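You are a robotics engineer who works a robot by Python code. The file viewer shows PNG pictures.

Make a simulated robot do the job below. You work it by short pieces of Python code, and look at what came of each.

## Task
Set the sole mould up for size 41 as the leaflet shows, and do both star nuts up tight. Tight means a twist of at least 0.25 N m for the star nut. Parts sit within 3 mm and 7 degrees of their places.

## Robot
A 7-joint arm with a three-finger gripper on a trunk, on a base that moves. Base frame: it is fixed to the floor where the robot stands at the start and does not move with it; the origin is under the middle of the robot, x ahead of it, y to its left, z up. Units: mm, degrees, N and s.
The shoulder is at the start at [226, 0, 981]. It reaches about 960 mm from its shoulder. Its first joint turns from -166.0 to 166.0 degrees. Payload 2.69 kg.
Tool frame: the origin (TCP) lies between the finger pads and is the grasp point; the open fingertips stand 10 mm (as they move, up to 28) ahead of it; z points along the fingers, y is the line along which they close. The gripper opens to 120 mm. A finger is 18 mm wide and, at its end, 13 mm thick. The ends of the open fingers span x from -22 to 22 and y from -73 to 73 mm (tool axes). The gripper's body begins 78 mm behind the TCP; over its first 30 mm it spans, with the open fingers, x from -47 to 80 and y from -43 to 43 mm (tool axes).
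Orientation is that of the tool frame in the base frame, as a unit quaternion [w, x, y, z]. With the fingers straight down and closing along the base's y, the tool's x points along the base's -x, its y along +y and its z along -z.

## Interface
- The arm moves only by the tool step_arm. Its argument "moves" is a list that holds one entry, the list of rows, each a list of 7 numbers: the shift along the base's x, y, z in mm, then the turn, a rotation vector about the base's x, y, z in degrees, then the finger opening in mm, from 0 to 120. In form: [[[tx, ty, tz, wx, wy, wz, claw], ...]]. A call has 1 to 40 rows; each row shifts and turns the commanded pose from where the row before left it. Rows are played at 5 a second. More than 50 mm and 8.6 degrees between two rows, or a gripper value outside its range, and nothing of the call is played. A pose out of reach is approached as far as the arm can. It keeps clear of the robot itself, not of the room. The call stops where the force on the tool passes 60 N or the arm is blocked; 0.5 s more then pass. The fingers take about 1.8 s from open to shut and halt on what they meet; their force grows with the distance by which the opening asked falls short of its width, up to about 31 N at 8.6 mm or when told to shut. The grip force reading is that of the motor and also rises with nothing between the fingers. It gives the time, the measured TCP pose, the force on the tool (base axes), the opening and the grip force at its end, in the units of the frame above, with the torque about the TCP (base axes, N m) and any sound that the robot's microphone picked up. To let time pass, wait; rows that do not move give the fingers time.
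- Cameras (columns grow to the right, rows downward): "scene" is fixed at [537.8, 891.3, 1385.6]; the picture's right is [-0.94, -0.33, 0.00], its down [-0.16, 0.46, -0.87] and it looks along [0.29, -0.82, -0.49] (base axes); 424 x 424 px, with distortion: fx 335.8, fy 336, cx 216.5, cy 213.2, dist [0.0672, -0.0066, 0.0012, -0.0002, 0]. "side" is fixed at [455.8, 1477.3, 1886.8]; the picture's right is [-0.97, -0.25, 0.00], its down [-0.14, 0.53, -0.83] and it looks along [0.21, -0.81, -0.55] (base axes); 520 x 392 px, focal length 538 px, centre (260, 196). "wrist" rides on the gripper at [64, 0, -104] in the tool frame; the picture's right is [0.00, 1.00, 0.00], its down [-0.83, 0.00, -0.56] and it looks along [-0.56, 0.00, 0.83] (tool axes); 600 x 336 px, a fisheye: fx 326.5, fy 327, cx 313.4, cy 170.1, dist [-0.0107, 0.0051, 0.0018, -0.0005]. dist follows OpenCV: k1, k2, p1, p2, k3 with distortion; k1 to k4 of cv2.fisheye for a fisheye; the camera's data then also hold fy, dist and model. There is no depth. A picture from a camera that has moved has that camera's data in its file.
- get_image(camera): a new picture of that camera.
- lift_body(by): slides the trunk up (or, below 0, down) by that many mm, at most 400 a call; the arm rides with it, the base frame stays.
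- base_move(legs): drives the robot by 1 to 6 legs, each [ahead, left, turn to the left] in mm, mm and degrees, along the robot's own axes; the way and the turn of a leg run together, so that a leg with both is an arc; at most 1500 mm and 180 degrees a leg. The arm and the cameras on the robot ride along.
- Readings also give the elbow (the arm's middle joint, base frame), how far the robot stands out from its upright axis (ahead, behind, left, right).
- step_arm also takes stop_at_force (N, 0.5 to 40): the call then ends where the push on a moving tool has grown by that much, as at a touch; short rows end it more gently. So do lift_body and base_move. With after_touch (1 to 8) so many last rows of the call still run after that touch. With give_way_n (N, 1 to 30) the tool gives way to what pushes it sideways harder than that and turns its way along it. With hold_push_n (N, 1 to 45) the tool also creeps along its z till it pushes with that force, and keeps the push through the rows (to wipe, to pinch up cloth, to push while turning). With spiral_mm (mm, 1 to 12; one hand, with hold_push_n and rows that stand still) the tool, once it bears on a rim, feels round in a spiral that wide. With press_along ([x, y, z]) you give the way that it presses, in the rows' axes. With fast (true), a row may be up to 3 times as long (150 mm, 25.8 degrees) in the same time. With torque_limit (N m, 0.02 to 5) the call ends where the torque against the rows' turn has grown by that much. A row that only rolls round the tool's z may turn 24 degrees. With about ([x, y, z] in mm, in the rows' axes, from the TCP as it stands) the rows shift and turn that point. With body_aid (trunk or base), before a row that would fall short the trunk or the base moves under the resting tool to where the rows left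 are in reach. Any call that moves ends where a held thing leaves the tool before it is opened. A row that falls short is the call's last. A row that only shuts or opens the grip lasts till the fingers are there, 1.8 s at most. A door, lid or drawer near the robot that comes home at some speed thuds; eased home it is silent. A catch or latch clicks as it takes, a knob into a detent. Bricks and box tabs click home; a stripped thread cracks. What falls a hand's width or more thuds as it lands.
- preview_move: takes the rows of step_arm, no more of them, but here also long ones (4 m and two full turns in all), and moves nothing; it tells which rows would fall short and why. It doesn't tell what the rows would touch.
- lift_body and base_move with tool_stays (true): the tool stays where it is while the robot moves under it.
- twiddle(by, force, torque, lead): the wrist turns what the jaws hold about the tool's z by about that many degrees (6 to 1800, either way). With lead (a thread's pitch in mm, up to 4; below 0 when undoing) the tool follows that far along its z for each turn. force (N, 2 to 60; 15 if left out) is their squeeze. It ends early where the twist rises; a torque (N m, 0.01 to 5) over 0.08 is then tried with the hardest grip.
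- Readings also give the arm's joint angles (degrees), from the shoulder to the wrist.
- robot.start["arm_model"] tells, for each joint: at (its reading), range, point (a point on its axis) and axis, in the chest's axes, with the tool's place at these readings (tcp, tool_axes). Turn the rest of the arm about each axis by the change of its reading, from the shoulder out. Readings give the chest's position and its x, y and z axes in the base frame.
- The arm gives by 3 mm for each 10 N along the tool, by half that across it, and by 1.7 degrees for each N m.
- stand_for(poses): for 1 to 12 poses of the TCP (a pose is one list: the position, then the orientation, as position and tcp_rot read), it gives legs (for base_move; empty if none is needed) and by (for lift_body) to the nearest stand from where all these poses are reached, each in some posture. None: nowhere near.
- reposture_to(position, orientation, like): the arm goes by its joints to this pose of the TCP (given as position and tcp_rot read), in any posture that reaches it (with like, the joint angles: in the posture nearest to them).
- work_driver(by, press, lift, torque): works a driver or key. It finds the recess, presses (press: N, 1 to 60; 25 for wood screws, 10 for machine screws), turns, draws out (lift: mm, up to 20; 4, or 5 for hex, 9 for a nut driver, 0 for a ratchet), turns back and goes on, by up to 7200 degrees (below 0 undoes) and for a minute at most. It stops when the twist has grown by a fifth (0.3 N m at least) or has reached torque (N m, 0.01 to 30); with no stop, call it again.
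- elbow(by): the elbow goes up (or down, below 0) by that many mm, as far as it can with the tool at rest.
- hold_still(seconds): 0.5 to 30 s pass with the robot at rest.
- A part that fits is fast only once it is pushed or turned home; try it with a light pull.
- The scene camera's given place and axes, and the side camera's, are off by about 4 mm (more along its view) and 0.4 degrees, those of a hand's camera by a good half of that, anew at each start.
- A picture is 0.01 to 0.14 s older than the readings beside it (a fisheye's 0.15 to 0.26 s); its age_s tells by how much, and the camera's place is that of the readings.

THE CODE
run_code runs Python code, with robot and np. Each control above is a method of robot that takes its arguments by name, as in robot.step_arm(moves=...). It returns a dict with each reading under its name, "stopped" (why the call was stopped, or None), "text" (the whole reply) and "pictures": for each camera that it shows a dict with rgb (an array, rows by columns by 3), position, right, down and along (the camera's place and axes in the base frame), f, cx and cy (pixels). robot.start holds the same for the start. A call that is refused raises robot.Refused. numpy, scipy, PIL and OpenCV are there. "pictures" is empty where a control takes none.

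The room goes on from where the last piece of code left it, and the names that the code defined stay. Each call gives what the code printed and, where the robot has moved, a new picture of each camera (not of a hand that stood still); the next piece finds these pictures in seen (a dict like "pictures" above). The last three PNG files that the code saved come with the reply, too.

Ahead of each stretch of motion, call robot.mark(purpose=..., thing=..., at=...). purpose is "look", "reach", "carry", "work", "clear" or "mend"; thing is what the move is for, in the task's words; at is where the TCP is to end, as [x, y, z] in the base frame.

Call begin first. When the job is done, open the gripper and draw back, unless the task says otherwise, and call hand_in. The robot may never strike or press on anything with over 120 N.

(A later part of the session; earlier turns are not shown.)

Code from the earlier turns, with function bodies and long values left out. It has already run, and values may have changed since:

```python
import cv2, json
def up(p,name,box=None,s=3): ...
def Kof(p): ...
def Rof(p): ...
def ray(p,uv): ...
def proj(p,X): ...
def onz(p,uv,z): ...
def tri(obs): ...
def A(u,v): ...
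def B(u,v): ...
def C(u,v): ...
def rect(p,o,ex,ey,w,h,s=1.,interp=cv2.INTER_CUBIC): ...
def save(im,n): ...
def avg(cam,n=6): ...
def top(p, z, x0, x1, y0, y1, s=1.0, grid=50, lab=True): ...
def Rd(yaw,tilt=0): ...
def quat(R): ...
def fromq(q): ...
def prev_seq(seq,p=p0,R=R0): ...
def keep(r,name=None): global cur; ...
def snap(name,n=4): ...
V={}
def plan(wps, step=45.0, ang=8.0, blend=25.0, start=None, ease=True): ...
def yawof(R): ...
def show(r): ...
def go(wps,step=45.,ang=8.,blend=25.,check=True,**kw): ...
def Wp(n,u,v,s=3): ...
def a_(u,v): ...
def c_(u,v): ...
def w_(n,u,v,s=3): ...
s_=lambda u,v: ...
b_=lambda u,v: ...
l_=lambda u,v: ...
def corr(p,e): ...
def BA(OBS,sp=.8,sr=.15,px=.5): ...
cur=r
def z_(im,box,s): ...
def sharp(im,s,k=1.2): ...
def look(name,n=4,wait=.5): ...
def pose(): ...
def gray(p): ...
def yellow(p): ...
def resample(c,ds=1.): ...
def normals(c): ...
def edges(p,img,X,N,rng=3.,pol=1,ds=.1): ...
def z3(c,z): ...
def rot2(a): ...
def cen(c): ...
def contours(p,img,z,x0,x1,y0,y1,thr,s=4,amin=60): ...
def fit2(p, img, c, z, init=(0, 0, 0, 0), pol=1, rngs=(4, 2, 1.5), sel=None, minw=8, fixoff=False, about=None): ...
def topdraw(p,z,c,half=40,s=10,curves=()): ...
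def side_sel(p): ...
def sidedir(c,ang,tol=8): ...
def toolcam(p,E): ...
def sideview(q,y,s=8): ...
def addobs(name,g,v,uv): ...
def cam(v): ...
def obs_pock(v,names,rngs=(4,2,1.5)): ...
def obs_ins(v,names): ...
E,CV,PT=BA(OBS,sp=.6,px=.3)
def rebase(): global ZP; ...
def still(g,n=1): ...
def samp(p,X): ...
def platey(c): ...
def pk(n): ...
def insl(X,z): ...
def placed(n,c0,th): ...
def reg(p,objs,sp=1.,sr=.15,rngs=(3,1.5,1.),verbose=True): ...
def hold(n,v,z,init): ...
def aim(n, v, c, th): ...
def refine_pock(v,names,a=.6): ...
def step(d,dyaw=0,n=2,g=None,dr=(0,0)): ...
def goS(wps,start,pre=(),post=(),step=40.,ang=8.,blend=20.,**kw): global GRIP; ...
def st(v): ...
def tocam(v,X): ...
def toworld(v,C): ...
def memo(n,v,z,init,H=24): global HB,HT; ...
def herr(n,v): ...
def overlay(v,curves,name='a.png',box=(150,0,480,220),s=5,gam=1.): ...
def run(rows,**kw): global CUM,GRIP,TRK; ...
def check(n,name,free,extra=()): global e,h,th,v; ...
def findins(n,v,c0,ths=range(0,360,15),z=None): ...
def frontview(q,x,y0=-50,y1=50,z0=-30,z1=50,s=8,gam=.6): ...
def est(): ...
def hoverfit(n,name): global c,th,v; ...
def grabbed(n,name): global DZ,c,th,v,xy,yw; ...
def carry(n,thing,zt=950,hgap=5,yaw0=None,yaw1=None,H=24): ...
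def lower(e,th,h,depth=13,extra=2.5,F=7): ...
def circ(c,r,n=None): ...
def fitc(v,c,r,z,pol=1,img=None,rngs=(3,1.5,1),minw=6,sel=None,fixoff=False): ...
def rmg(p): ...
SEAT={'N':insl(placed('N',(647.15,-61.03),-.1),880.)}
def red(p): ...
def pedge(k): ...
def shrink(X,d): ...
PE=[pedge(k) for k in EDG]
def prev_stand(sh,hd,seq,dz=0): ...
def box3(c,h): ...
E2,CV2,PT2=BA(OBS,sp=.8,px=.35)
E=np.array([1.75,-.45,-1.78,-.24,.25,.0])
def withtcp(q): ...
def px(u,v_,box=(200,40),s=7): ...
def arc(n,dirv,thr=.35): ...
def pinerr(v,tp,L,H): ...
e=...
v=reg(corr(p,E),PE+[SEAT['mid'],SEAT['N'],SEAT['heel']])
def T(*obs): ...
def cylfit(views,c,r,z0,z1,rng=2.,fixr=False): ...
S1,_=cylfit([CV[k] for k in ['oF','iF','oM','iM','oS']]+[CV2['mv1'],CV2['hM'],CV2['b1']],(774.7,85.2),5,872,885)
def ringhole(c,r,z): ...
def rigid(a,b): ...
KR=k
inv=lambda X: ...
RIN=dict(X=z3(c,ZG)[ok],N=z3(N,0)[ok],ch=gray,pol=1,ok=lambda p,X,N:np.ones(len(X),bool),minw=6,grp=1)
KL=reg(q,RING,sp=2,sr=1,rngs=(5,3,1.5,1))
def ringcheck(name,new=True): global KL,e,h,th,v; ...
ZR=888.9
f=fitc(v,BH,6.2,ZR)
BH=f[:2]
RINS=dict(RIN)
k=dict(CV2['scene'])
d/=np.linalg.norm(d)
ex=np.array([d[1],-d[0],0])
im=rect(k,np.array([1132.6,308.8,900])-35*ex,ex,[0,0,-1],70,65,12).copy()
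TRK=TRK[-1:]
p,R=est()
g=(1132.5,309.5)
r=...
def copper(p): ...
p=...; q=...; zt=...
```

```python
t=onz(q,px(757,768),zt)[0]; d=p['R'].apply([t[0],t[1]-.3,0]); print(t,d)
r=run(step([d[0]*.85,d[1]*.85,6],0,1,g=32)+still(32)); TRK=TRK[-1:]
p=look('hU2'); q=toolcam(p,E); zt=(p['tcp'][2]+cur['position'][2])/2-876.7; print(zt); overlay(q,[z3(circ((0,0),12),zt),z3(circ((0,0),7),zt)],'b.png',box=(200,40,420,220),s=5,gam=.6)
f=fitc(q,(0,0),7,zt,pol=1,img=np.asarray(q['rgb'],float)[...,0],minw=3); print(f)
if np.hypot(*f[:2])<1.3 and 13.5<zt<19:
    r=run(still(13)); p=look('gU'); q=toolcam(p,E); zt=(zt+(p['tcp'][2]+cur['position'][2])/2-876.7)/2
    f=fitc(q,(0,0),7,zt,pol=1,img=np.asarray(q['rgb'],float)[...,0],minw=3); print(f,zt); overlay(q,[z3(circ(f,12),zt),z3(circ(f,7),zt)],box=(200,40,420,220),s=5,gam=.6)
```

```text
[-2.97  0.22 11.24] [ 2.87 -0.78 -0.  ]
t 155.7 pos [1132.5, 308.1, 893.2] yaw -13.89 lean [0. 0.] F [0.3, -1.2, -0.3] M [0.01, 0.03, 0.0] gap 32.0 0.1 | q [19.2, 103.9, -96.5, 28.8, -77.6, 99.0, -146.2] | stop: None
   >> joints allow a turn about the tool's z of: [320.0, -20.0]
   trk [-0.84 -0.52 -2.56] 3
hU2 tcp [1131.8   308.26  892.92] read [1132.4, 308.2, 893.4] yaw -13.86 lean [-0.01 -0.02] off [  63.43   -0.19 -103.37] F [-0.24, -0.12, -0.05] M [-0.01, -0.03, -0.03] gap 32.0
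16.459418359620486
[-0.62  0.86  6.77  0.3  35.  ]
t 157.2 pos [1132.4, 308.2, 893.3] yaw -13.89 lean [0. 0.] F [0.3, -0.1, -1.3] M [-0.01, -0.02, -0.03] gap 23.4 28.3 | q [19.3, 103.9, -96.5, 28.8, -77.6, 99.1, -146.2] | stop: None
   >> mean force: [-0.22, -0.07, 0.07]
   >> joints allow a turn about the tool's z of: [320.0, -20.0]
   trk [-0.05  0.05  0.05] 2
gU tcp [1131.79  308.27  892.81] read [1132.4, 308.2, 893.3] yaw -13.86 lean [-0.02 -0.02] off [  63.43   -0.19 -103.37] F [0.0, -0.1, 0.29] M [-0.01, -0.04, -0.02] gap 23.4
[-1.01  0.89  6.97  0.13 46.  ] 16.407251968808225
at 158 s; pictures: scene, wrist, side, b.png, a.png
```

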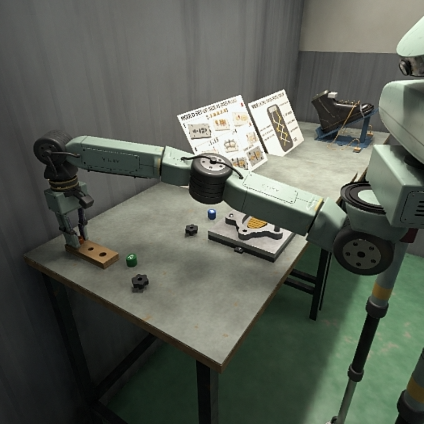

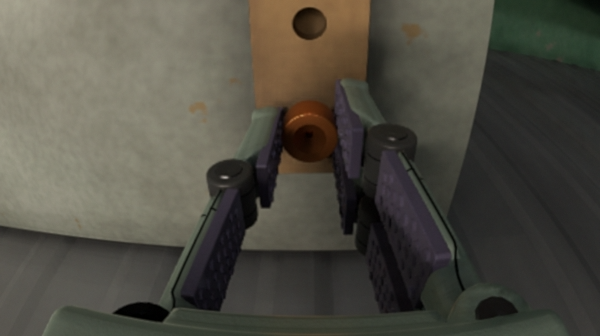

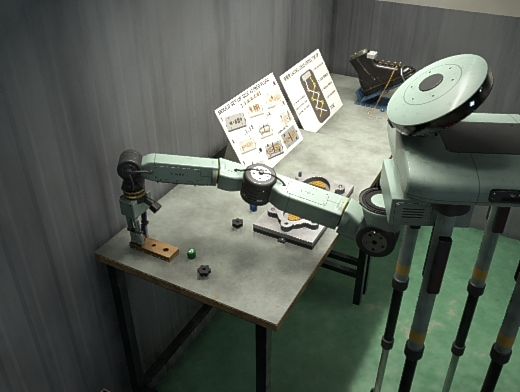

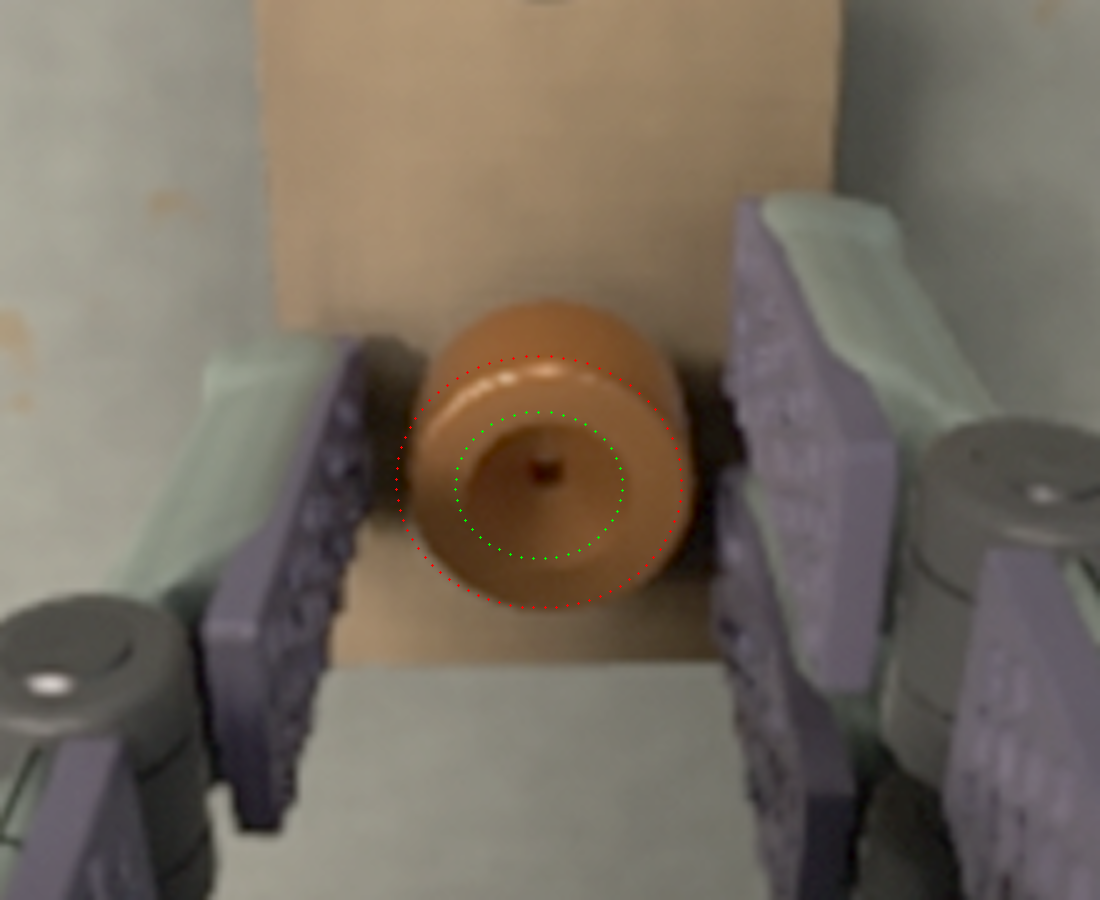

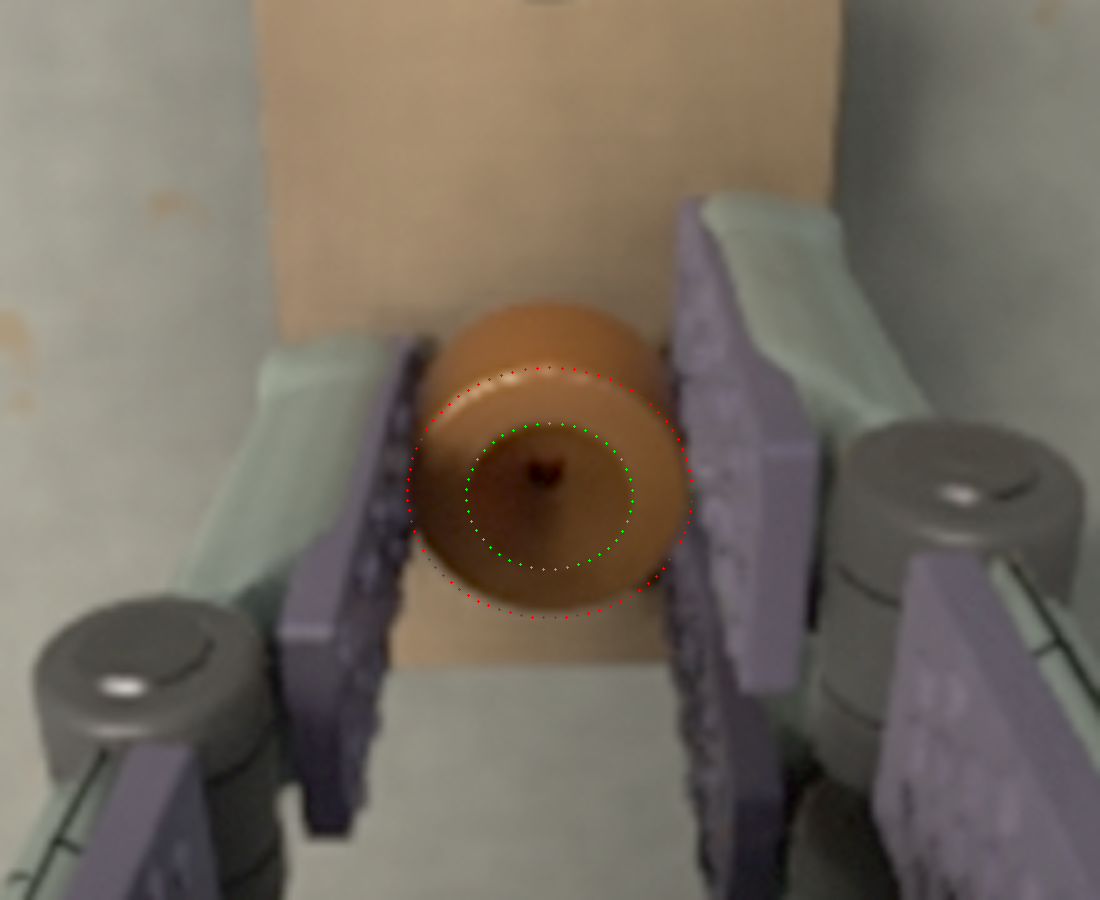

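```python
fh=fitc(q,(44,1),7,893.1-858.8); print('rack hole in tool',fh,'-> bush x',fh[0]-45)
tp=np.array([(f[0]+fh[0]-45)/2,.85,16.3]); g=BH-Rd(-13.8).apply(tp)[:2]
robot.mark(purpose='carry',thing='sprue bush to the ring',at=[float(g[0]),float(g[1]),920])
p,R=est()
r=goS([((p[0],p[1],926),),((950,240,958),),((*g,958),Rd(-13.8)),((*g,945),)],(p+[0,0,21],R),pre=step([0,0,21],0,3),step=35,blend=15)
def bushcheck(name):
    global v,e
    p=look(name); v=reg(corr(p,E),[SEAT['heel'],RINS]+PE); CV[name]=v
    b=v['tcp']+v['R'].apply([tp[0],tp[1],48]); e=b[:2]-BH; print('err',e,'top z',v['tcp'][2]-tp[2]); overlay(v,[z3(circ(BH,6.3),ZR),RINS['X'],SEAT['heel']['X']],box=(0,0,600,336),s=3)
if r: bushcheck('oU'); up(avg('scene'),'b.png',(215,195,285,250),14)
```

```text
rack hole in tool [44.81  0.54  7.1   0.05 60.  ] -> bush x -0.19435062271721648
t 161.8 pos [715.5, 149.7, 945.0] yaw -13.89 lean [-0.11  0.01] F [0.0, -0.5, -0.5] M [-0.01, -0.04, -0.02] gap 23.4 27.9 | q [100.1, 106.2, -59.2, 132.4, -56.9, 100.1, -116.1] | stop: None
   >> joints allow a turn about the tool's z of: [20.0, -60.0]
   trk [-0.09  1.28 -0.09] 3
oU tcp [713.99 150.34 945.1 ] read [715.2, 149.7, 945.3] yaw -13.70 lean [ 0.06 -0.  ] off [  63.45   -0.18 -103.37] F [0.01, 0.41, -0.56] M [-0.01, 0.0, -0.01] gap 23.4
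reg [-0.93  1.16  0.51 -0.08 -0.01 -0.07  0.13  0.13  0.08] sd [0.39 0.37 0.51 0.1  0.12 0.06] med 0.25 [183, 87, 0, 11, 0, 92] -> tcp [715.12 149.08 945.41] yaw -13.65 lean [ 0.12 -0.07]
err [-0.21  1.21] top z 929.1066997212234
at 162 s; pictures: scene, wrist, side, a.png, b.png
```

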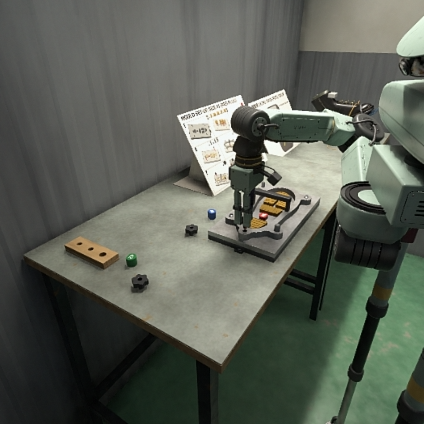

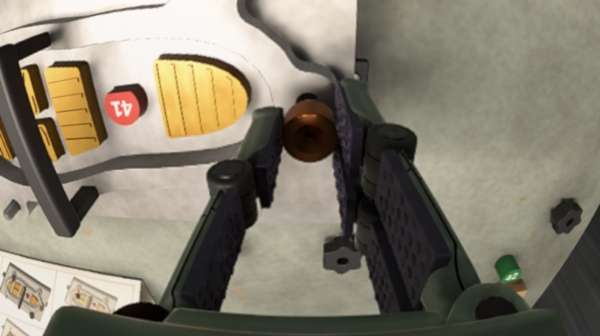

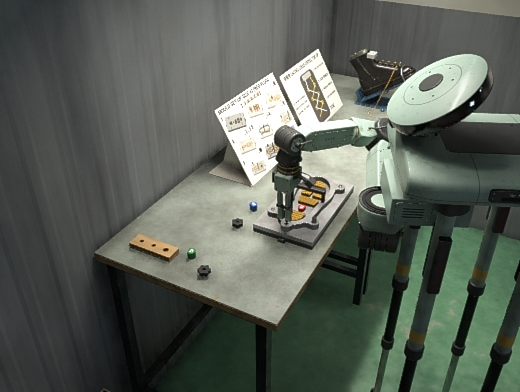

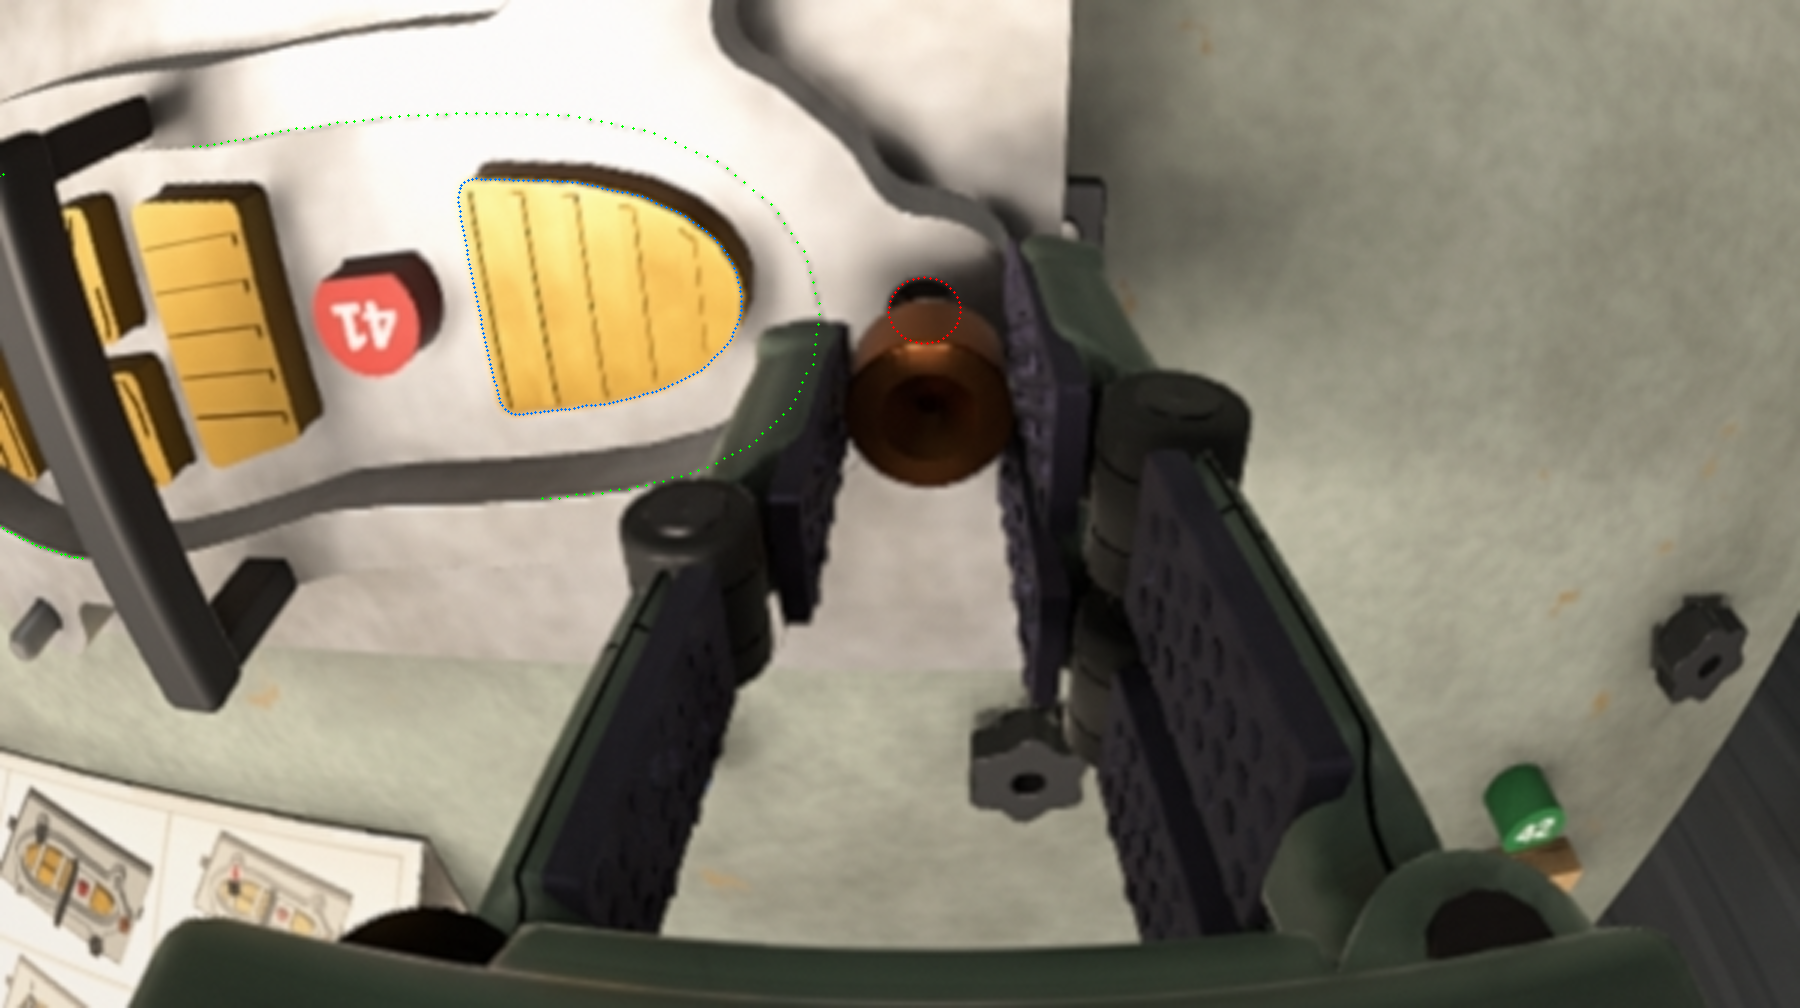

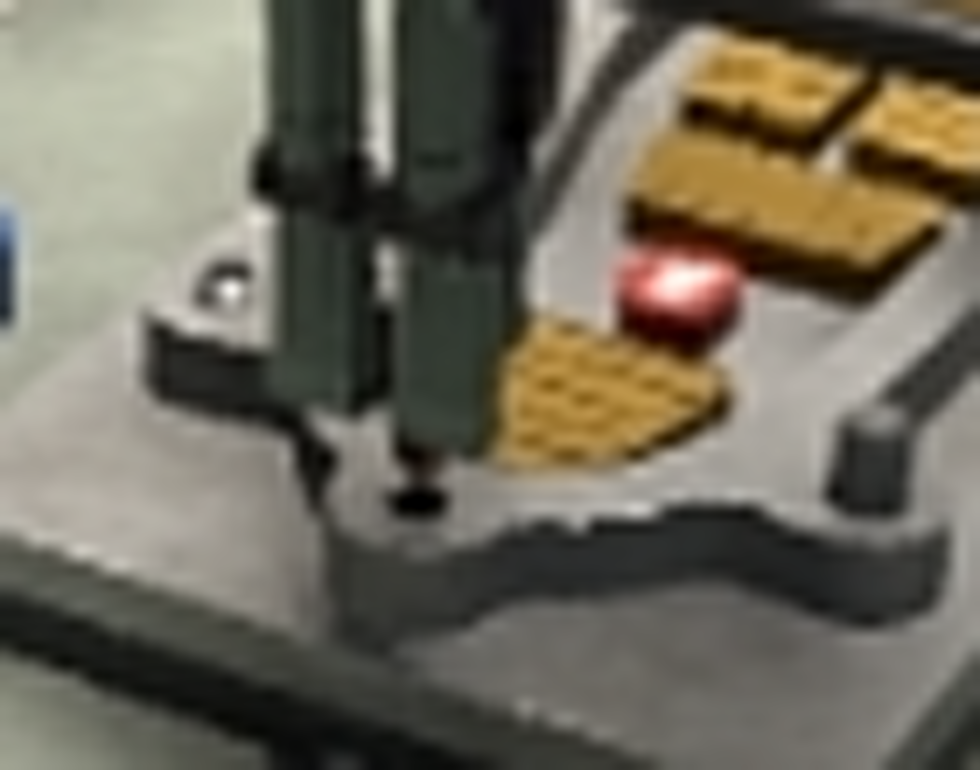

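```python
r=run(step([.1,-1.4,-3],0,1)+step([0,0,-9],0,3)+step([0,0,-18],0,5),stop_at_force=8); bushcheck('iU'); up(avg('scene'),'b.png',(215,195,285,250),14)
```

```text
t 164.4 pos [716.0, 147.1, 917.7] yaw -13.89 lean [0.01 0.11] F [0.8, 0.2, 6.6] M [-0.04, 0.04, -0.01] gap 23.4 28.1 | q [100.2, 104.0, -62.7, 134.9, -60.6, 98.3, -115.7] | stop: None
   >> joints allow a turn about the tool's z of: [30.0, -60.0]
   trk [0.24 0.06 1.96] 4
iU tcp [715.61 147.27 919.1 ] read [716.0, 147.1, 917.7] yaw -13.84 lean [ 0.08 -0.01] off [  63.46   -0.18 -103.39] F [0.05, 0.1, 6.4] M [0.0, 0.02, 0.02] gap 23.4
reg [ 0.32 -0.06  1.12 -0.06  0.08 -0.1   0.2   0.1   0.01] sd [0.38 0.3  0.48 0.09 0.12 0.07] med 0.22 [183, 82, 0, 13, 0, 83] -> tcp [716.4  147.58 918.21] yaw -13.72 lean [ 0.15 -0.02]
err [ 1.09 -0.25] top z 901.9079353468487
at 165 s; pictures: scene, wrist, side, a.png, b.png
```

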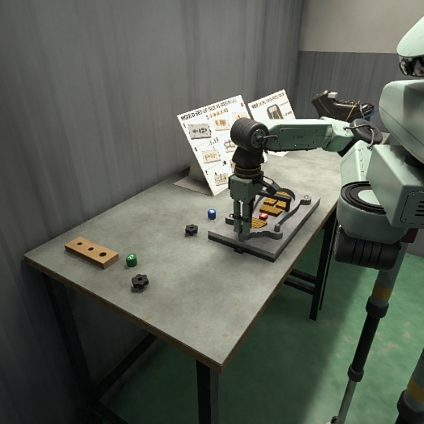

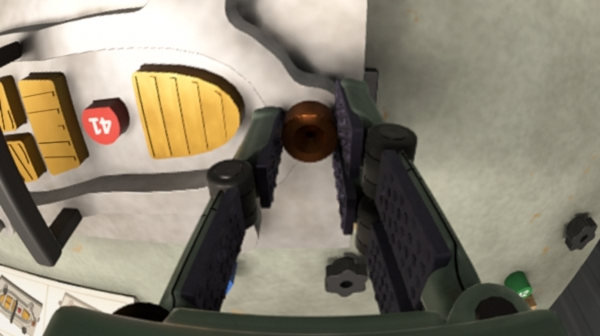

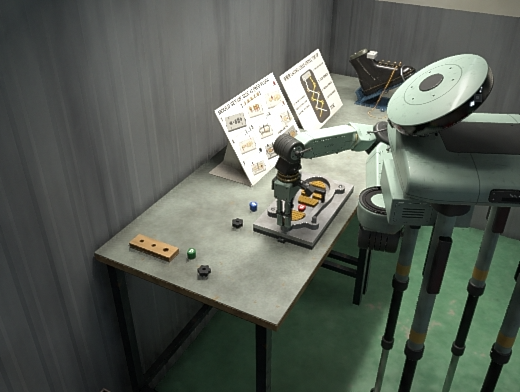

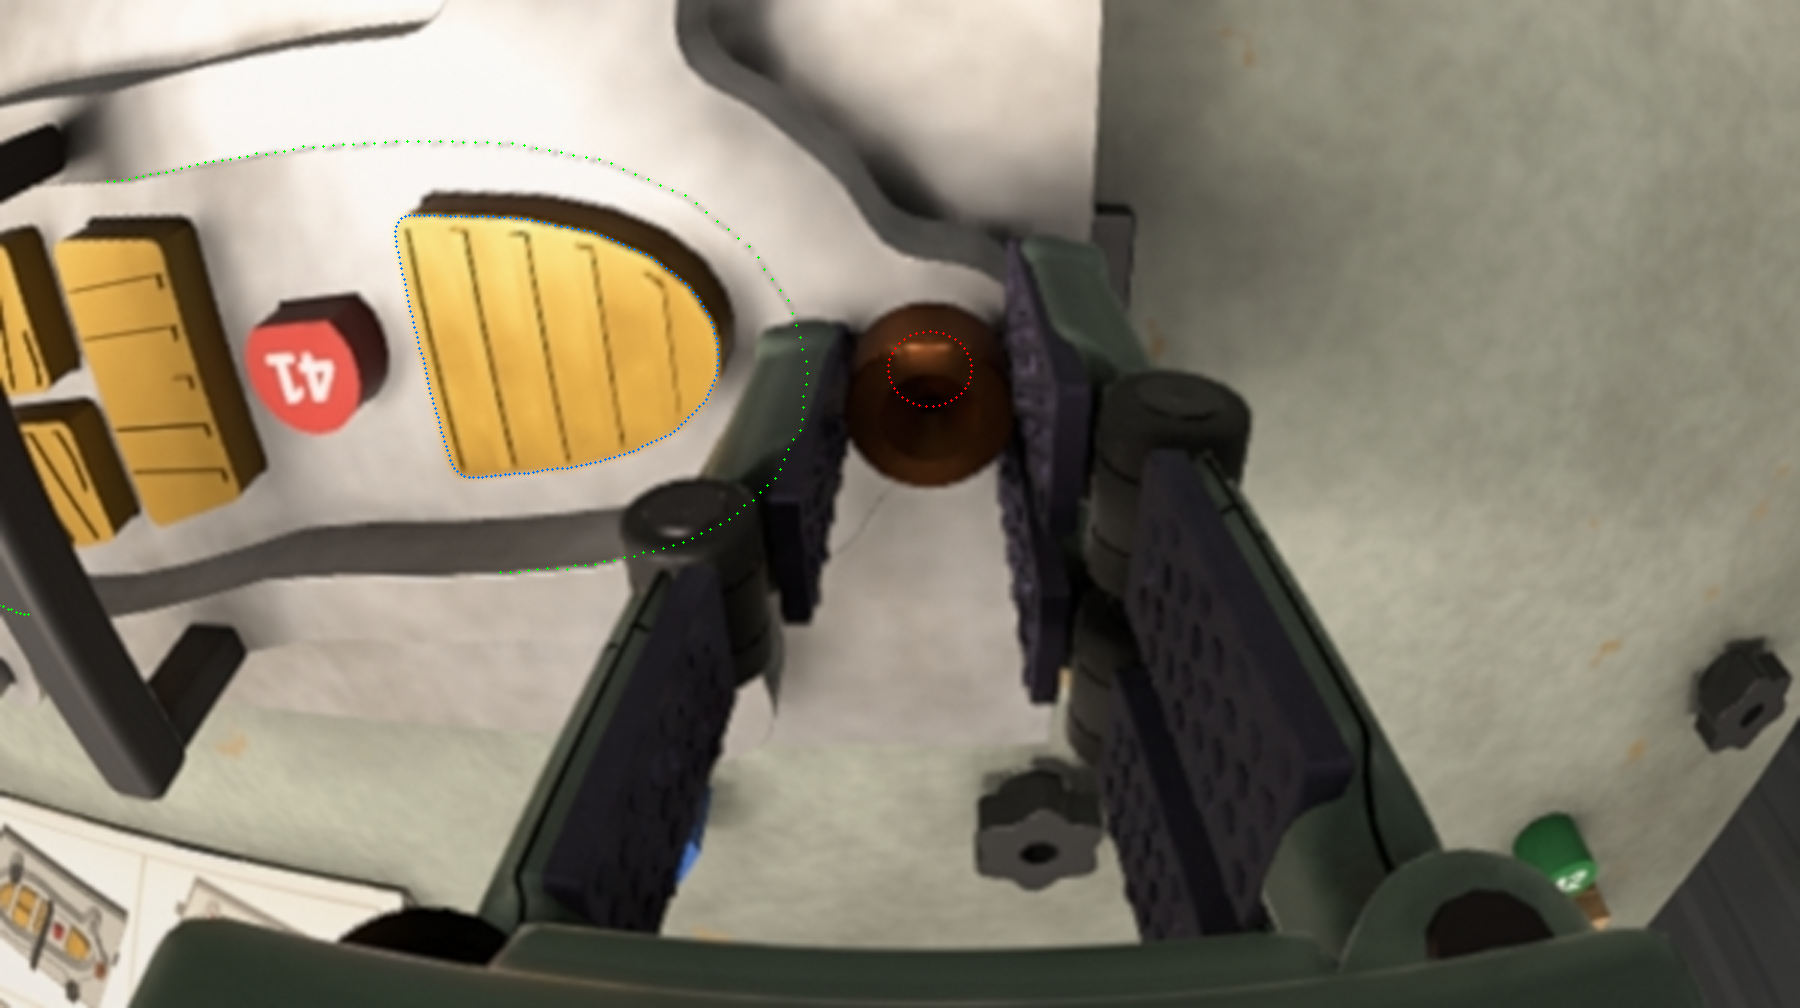

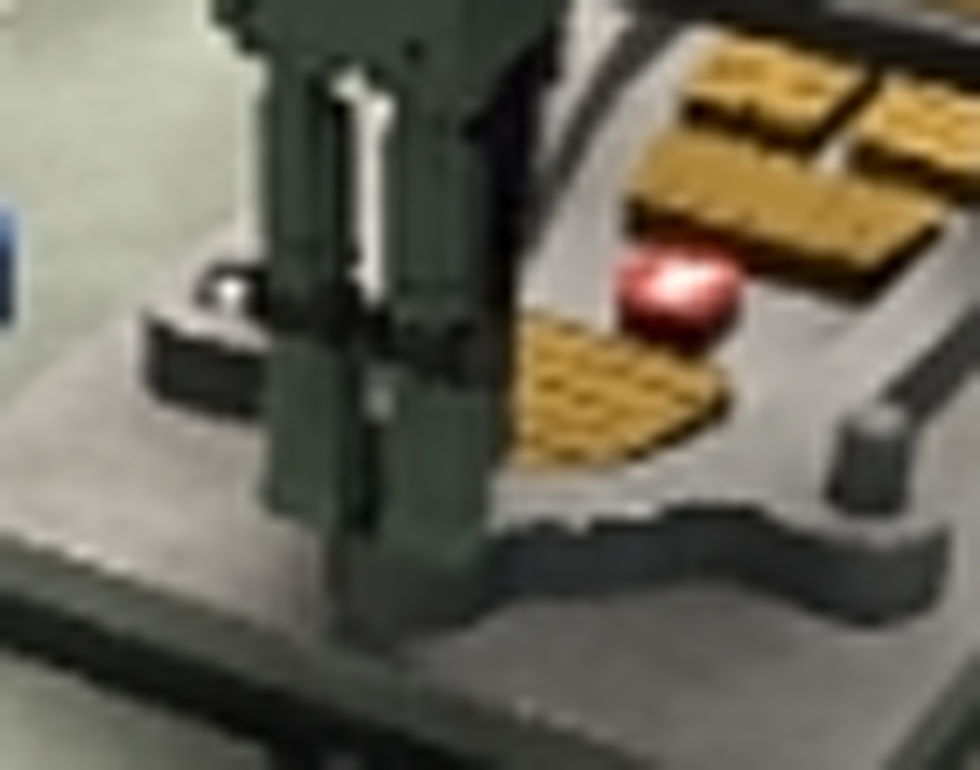

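```python
ZN=860.9
N1=PT2['nut1'][:2];N2=PT2['nut2'][:2]
def bright(p,g=.55): q=dict(p); q['rgb']=(255*(p['rgb']/255.)**g).astype(np.uint8); return q
a=np.hstack([topdraw(bright(k),ZN,N1,30,8) for k in [CV2['hM'],CV['oU'],KR]]); b=np.hstack([topdraw(bright(k),ZN,N2,30,8) for k in [CV2['mv2'],corr(V['hB'],E),CV['oU']]])
save(np.vstack([a,b]),'a.png')
p,R=est()
for y0,y1 in [(20,-280),(30,-270),(10,-290)]:
    print(y0,y1,prev_seq([((716,148,950),Rd(-14)),((*S1,950),Rd(y0)),((*S1,928),Rd(y0)),((*S1,928),Rd((y0+y1)/2)),((*S1,928),Rd(y1)),((*S1,928),Rd((y0+y1)/2)),((*S1,928),Rd(y0))],p,R))
```

```text
20 -280 every row is in reach
30 -270 every row is in reach
10 -290 every row is in reach
at 165 s; pictures: scene, wrist, side, a.png
```

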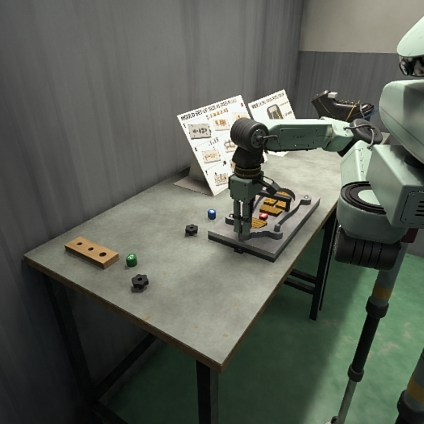

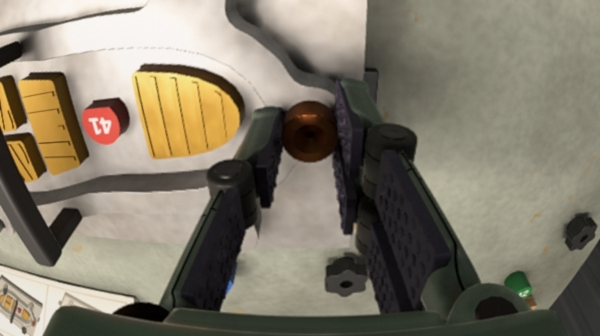

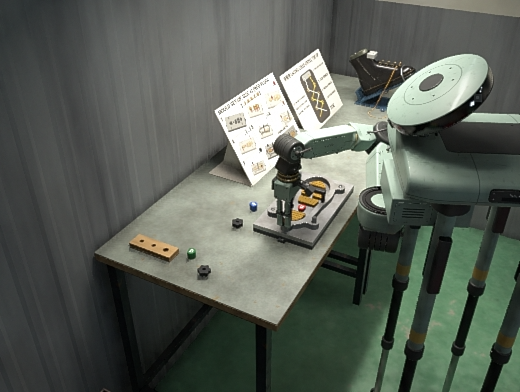

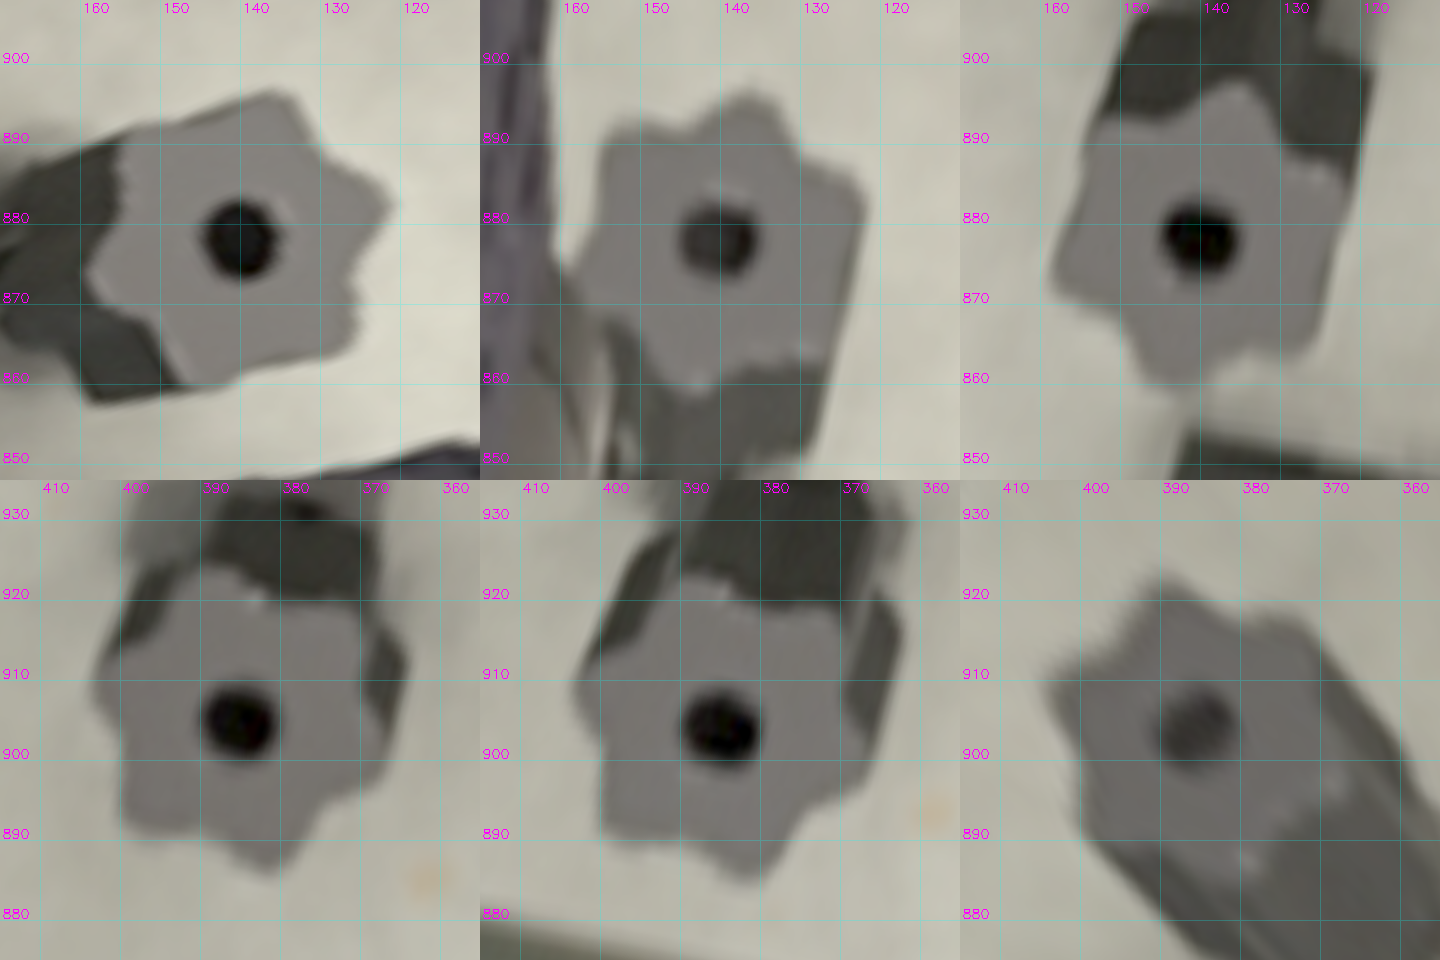

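```python
robot.mark(purpose='clear',thing='sprue bush',at=[716,148,918])
run(step([0,0,1.5],0,1)+still(36)); TRK=TRK[:3]+TRK[-1:]
N1=np.array([878.,140.]);N2=np.array([904.7,385.2])
robot.mark(purpose='reach',thing='first star nut',at=[878,140,877])
p,R=est()
r=goS([((p[0],p[1],934),),((p[0],p[1],948),),((*N1,935),Rd(-14),48),((*N1,898),)],(p,R),step=32,blend=15)
def nuthole(name):
    global q,zt,f,p
    p=look(name); q=toolcam(p,E); zt=(p['tcp'][2]+cur['position'][2])/2-ZN; f=fitc(bright(q),(0,0),4.7,zt,minw=4,rngs=(4,2,1)); print('nut hole in tool',f,zt)
    t=np.radians(np.arange(0,360,3)); rr=17+2*np.cos(6*t)
    overlay(q,[z3(circ(f,4.7),zt),z3(f[:2]+np.c_[rr*np.cos(t),rr*np.sin(t)],zt)],box=(150,0,480,220),s=5,gam=.55)
if r: nuthole('hN1')
```

```text
t 166.0 pos [716.0, 146.6, 916.8] yaw -13.89 lean [0. 0.] F [-0.1, 0.4, 2.8] M [-0.07, 0.02, 0.04] gap 36.1 0.0 | q [100.2, 104.0, -62.7, 134.9, -60.6, 98.3, -115.6] | stop: None
   >> joints allow a turn about the tool's z of: [30.0, -60.0]
   trk [ 0.19 -0.35 -0.35] 5
t 168.3 pos [879.6, 143.3, 898.5] yaw -13.90 lean [0.18 0.55] F [0.1, -0.1, -0.4] M [0.03, -0.01, 0.01] gap 47.7 0.0 | q [79.5, 105.1, -77.8, 108.4, -71.5, 96.0, -124.2] | stop: None
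   >> joints allow a turn about the tool's z of: [70.0, -50.0]
   trk [1.28 2.64 0.4 ] 5
hN1 tcp [879.03 143.46 899.32] read [878.1, 143.1, 898.3] yaw -13.93 lean [0.12 0.37] off [  63.45   -0.17 -103.41] F [-0.24, -0.15, -0.04] M [0.0, -0.01, -0.04] gap 47.7
nut hole in tool [-0.14 -3.18  5.32  0.11 60.  ] 37.90767712699267
at 169 s; pictures: scene, wrist, side, a.png
```

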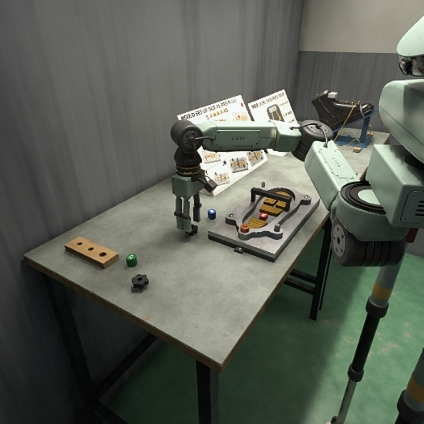

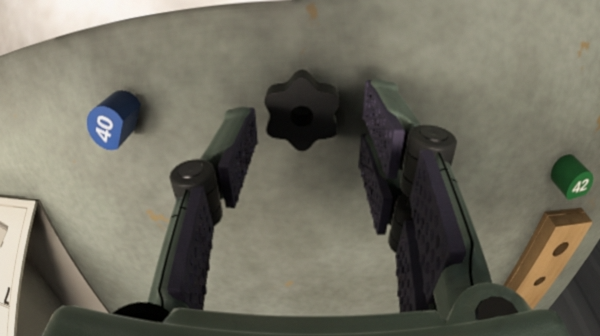

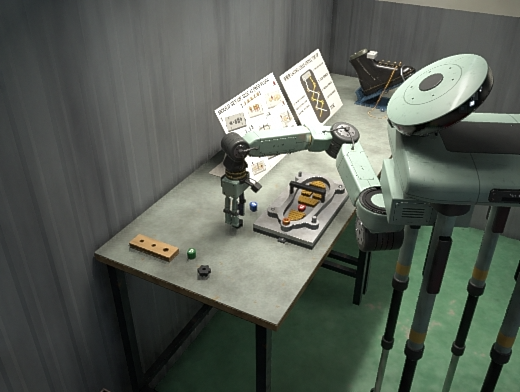

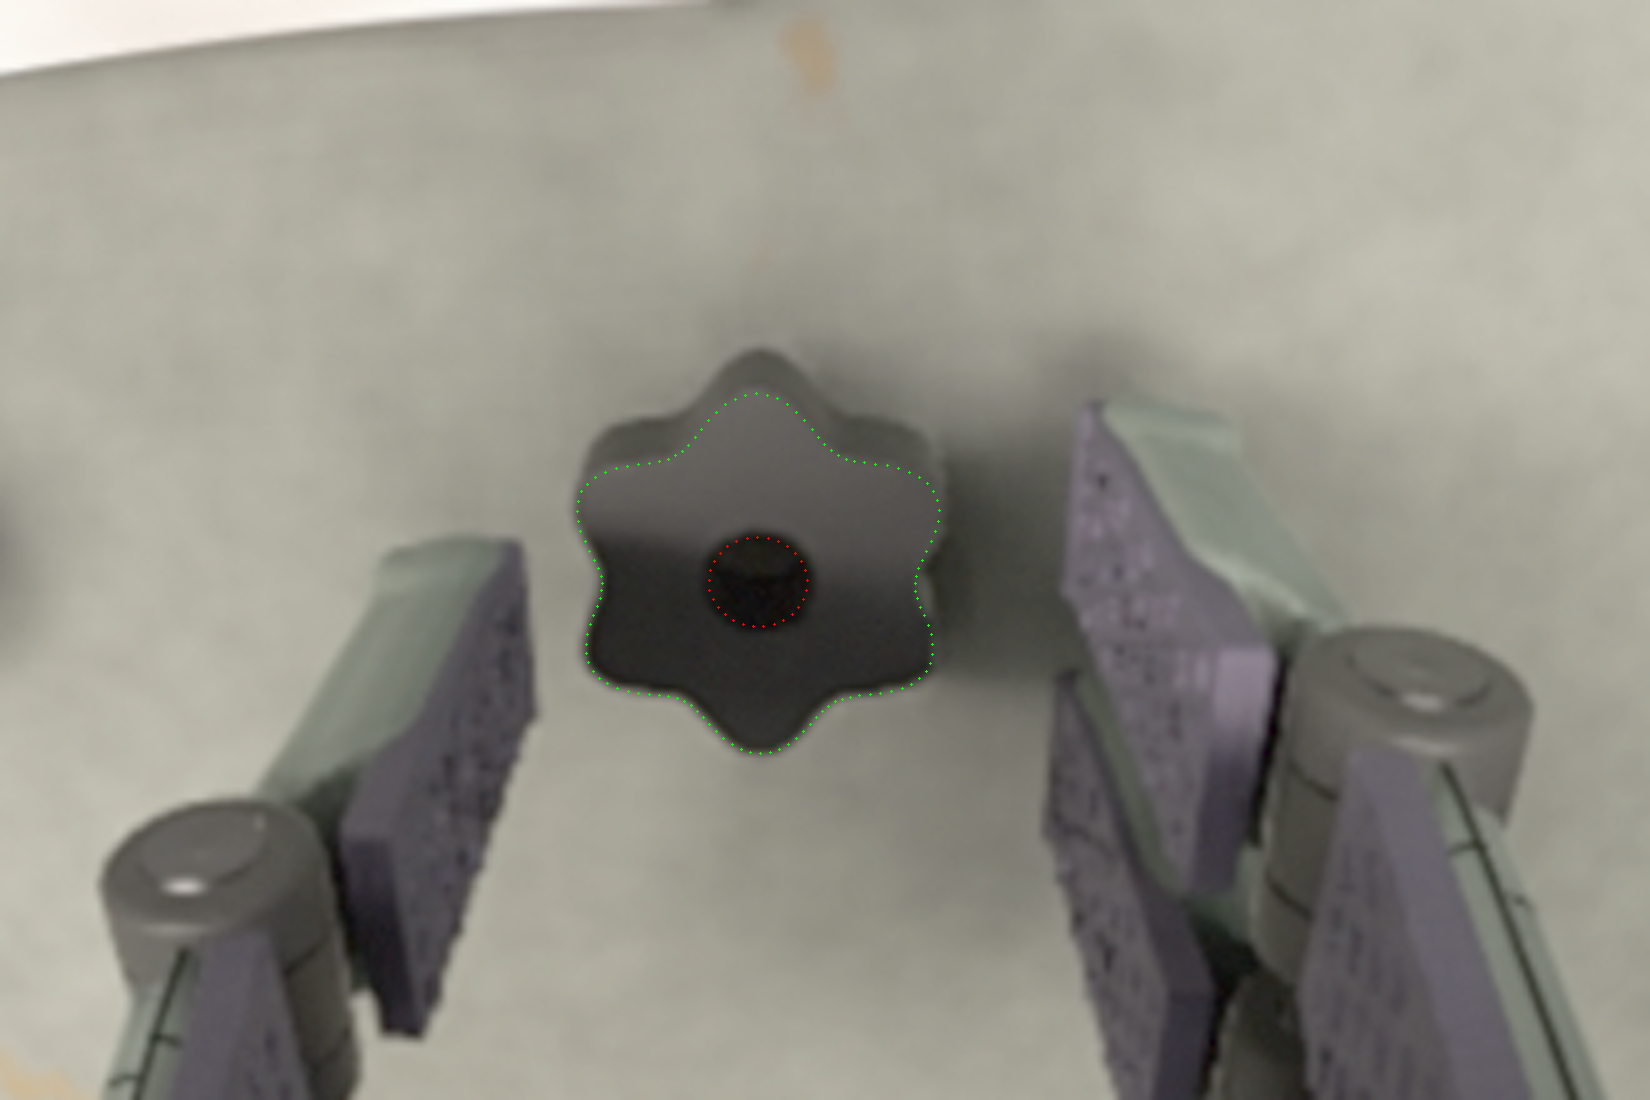

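```python
d=p['R'].apply([f[0],f[1],zt-16]); print(d)
r=run(step([d[0]*.9,d[1]*.9,d[2]*.5],0,1,g=44)+step([0,0,d[2]*.5],0,1,g=44))
nuthole('hN1b')
d=p['R'].apply([f[0],f[1],0])*.8
rows=(step([d[0],d[1],0],0,1) if abs(f[0])>.7 else [])+still(22)
r=run(rows); nuthole('gN1')
```

```text
[ -0.59  -2.98 -21.93]
t 169.6 pos [876.6, 138.9, 877.3] yaw -13.90 lean [0.18 0.55] F [-0.4, -0.4, -0.7] M [-0.01, -0.05, 0.04] gap 44.5 0.1 | q [80.3, 103.4, -79.6, 110.0, -73.6, 94.4, -124.2] | stop: None
   >> joints allow a turn about the tool's z of: [90.0, -50.0]
   trk [-0.99  0.77  0.94] 6
hN1b tcp [877.91 139.19 876.55] read [876.4, 139.1, 877.1] yaw -13.92 lean [0.23 0.38] off [  63.42   -0.16 -103.4 ] F [0.04, -0.02, 0.09] M [-0.01, 0.02, -0.01] gap 44.5
nut hole in tool [-0.83  0.68  5.42  0.13 60.  ] 15.923034580120657
t 171.1 pos [878.5, 138.8, 876.9] yaw -13.90 lean [0.18 0.55] F [-0.2, -0.3, 0.7] M [0.02, -0.01, 0.02] gap 32.8 30.2 | q [80.1, 103.4, -79.7, 109.7, -73.6, 94.4, -124.3] | stop: None
   >> joints allow a turn about the tool's z of: [90.0, -50.0]
   trk [0.11 0.26 0.46] 7
gN1 tcp [879.54 139.63 876.3 ] read [878.5, 138.8, 876.9] yaw -13.80 lean [0.3  0.51] off [  63.4    -0.14 -103.39] F [0.01, 0.12, 0.17] M [0.0, -0.02, -0.02] gap 32.8
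nut hole in tool [ 0.79  0.45  5.47  0.13 60.  ] 15.70039931118174
at 172 s; pictures: scene, wrist, side, a.png
```

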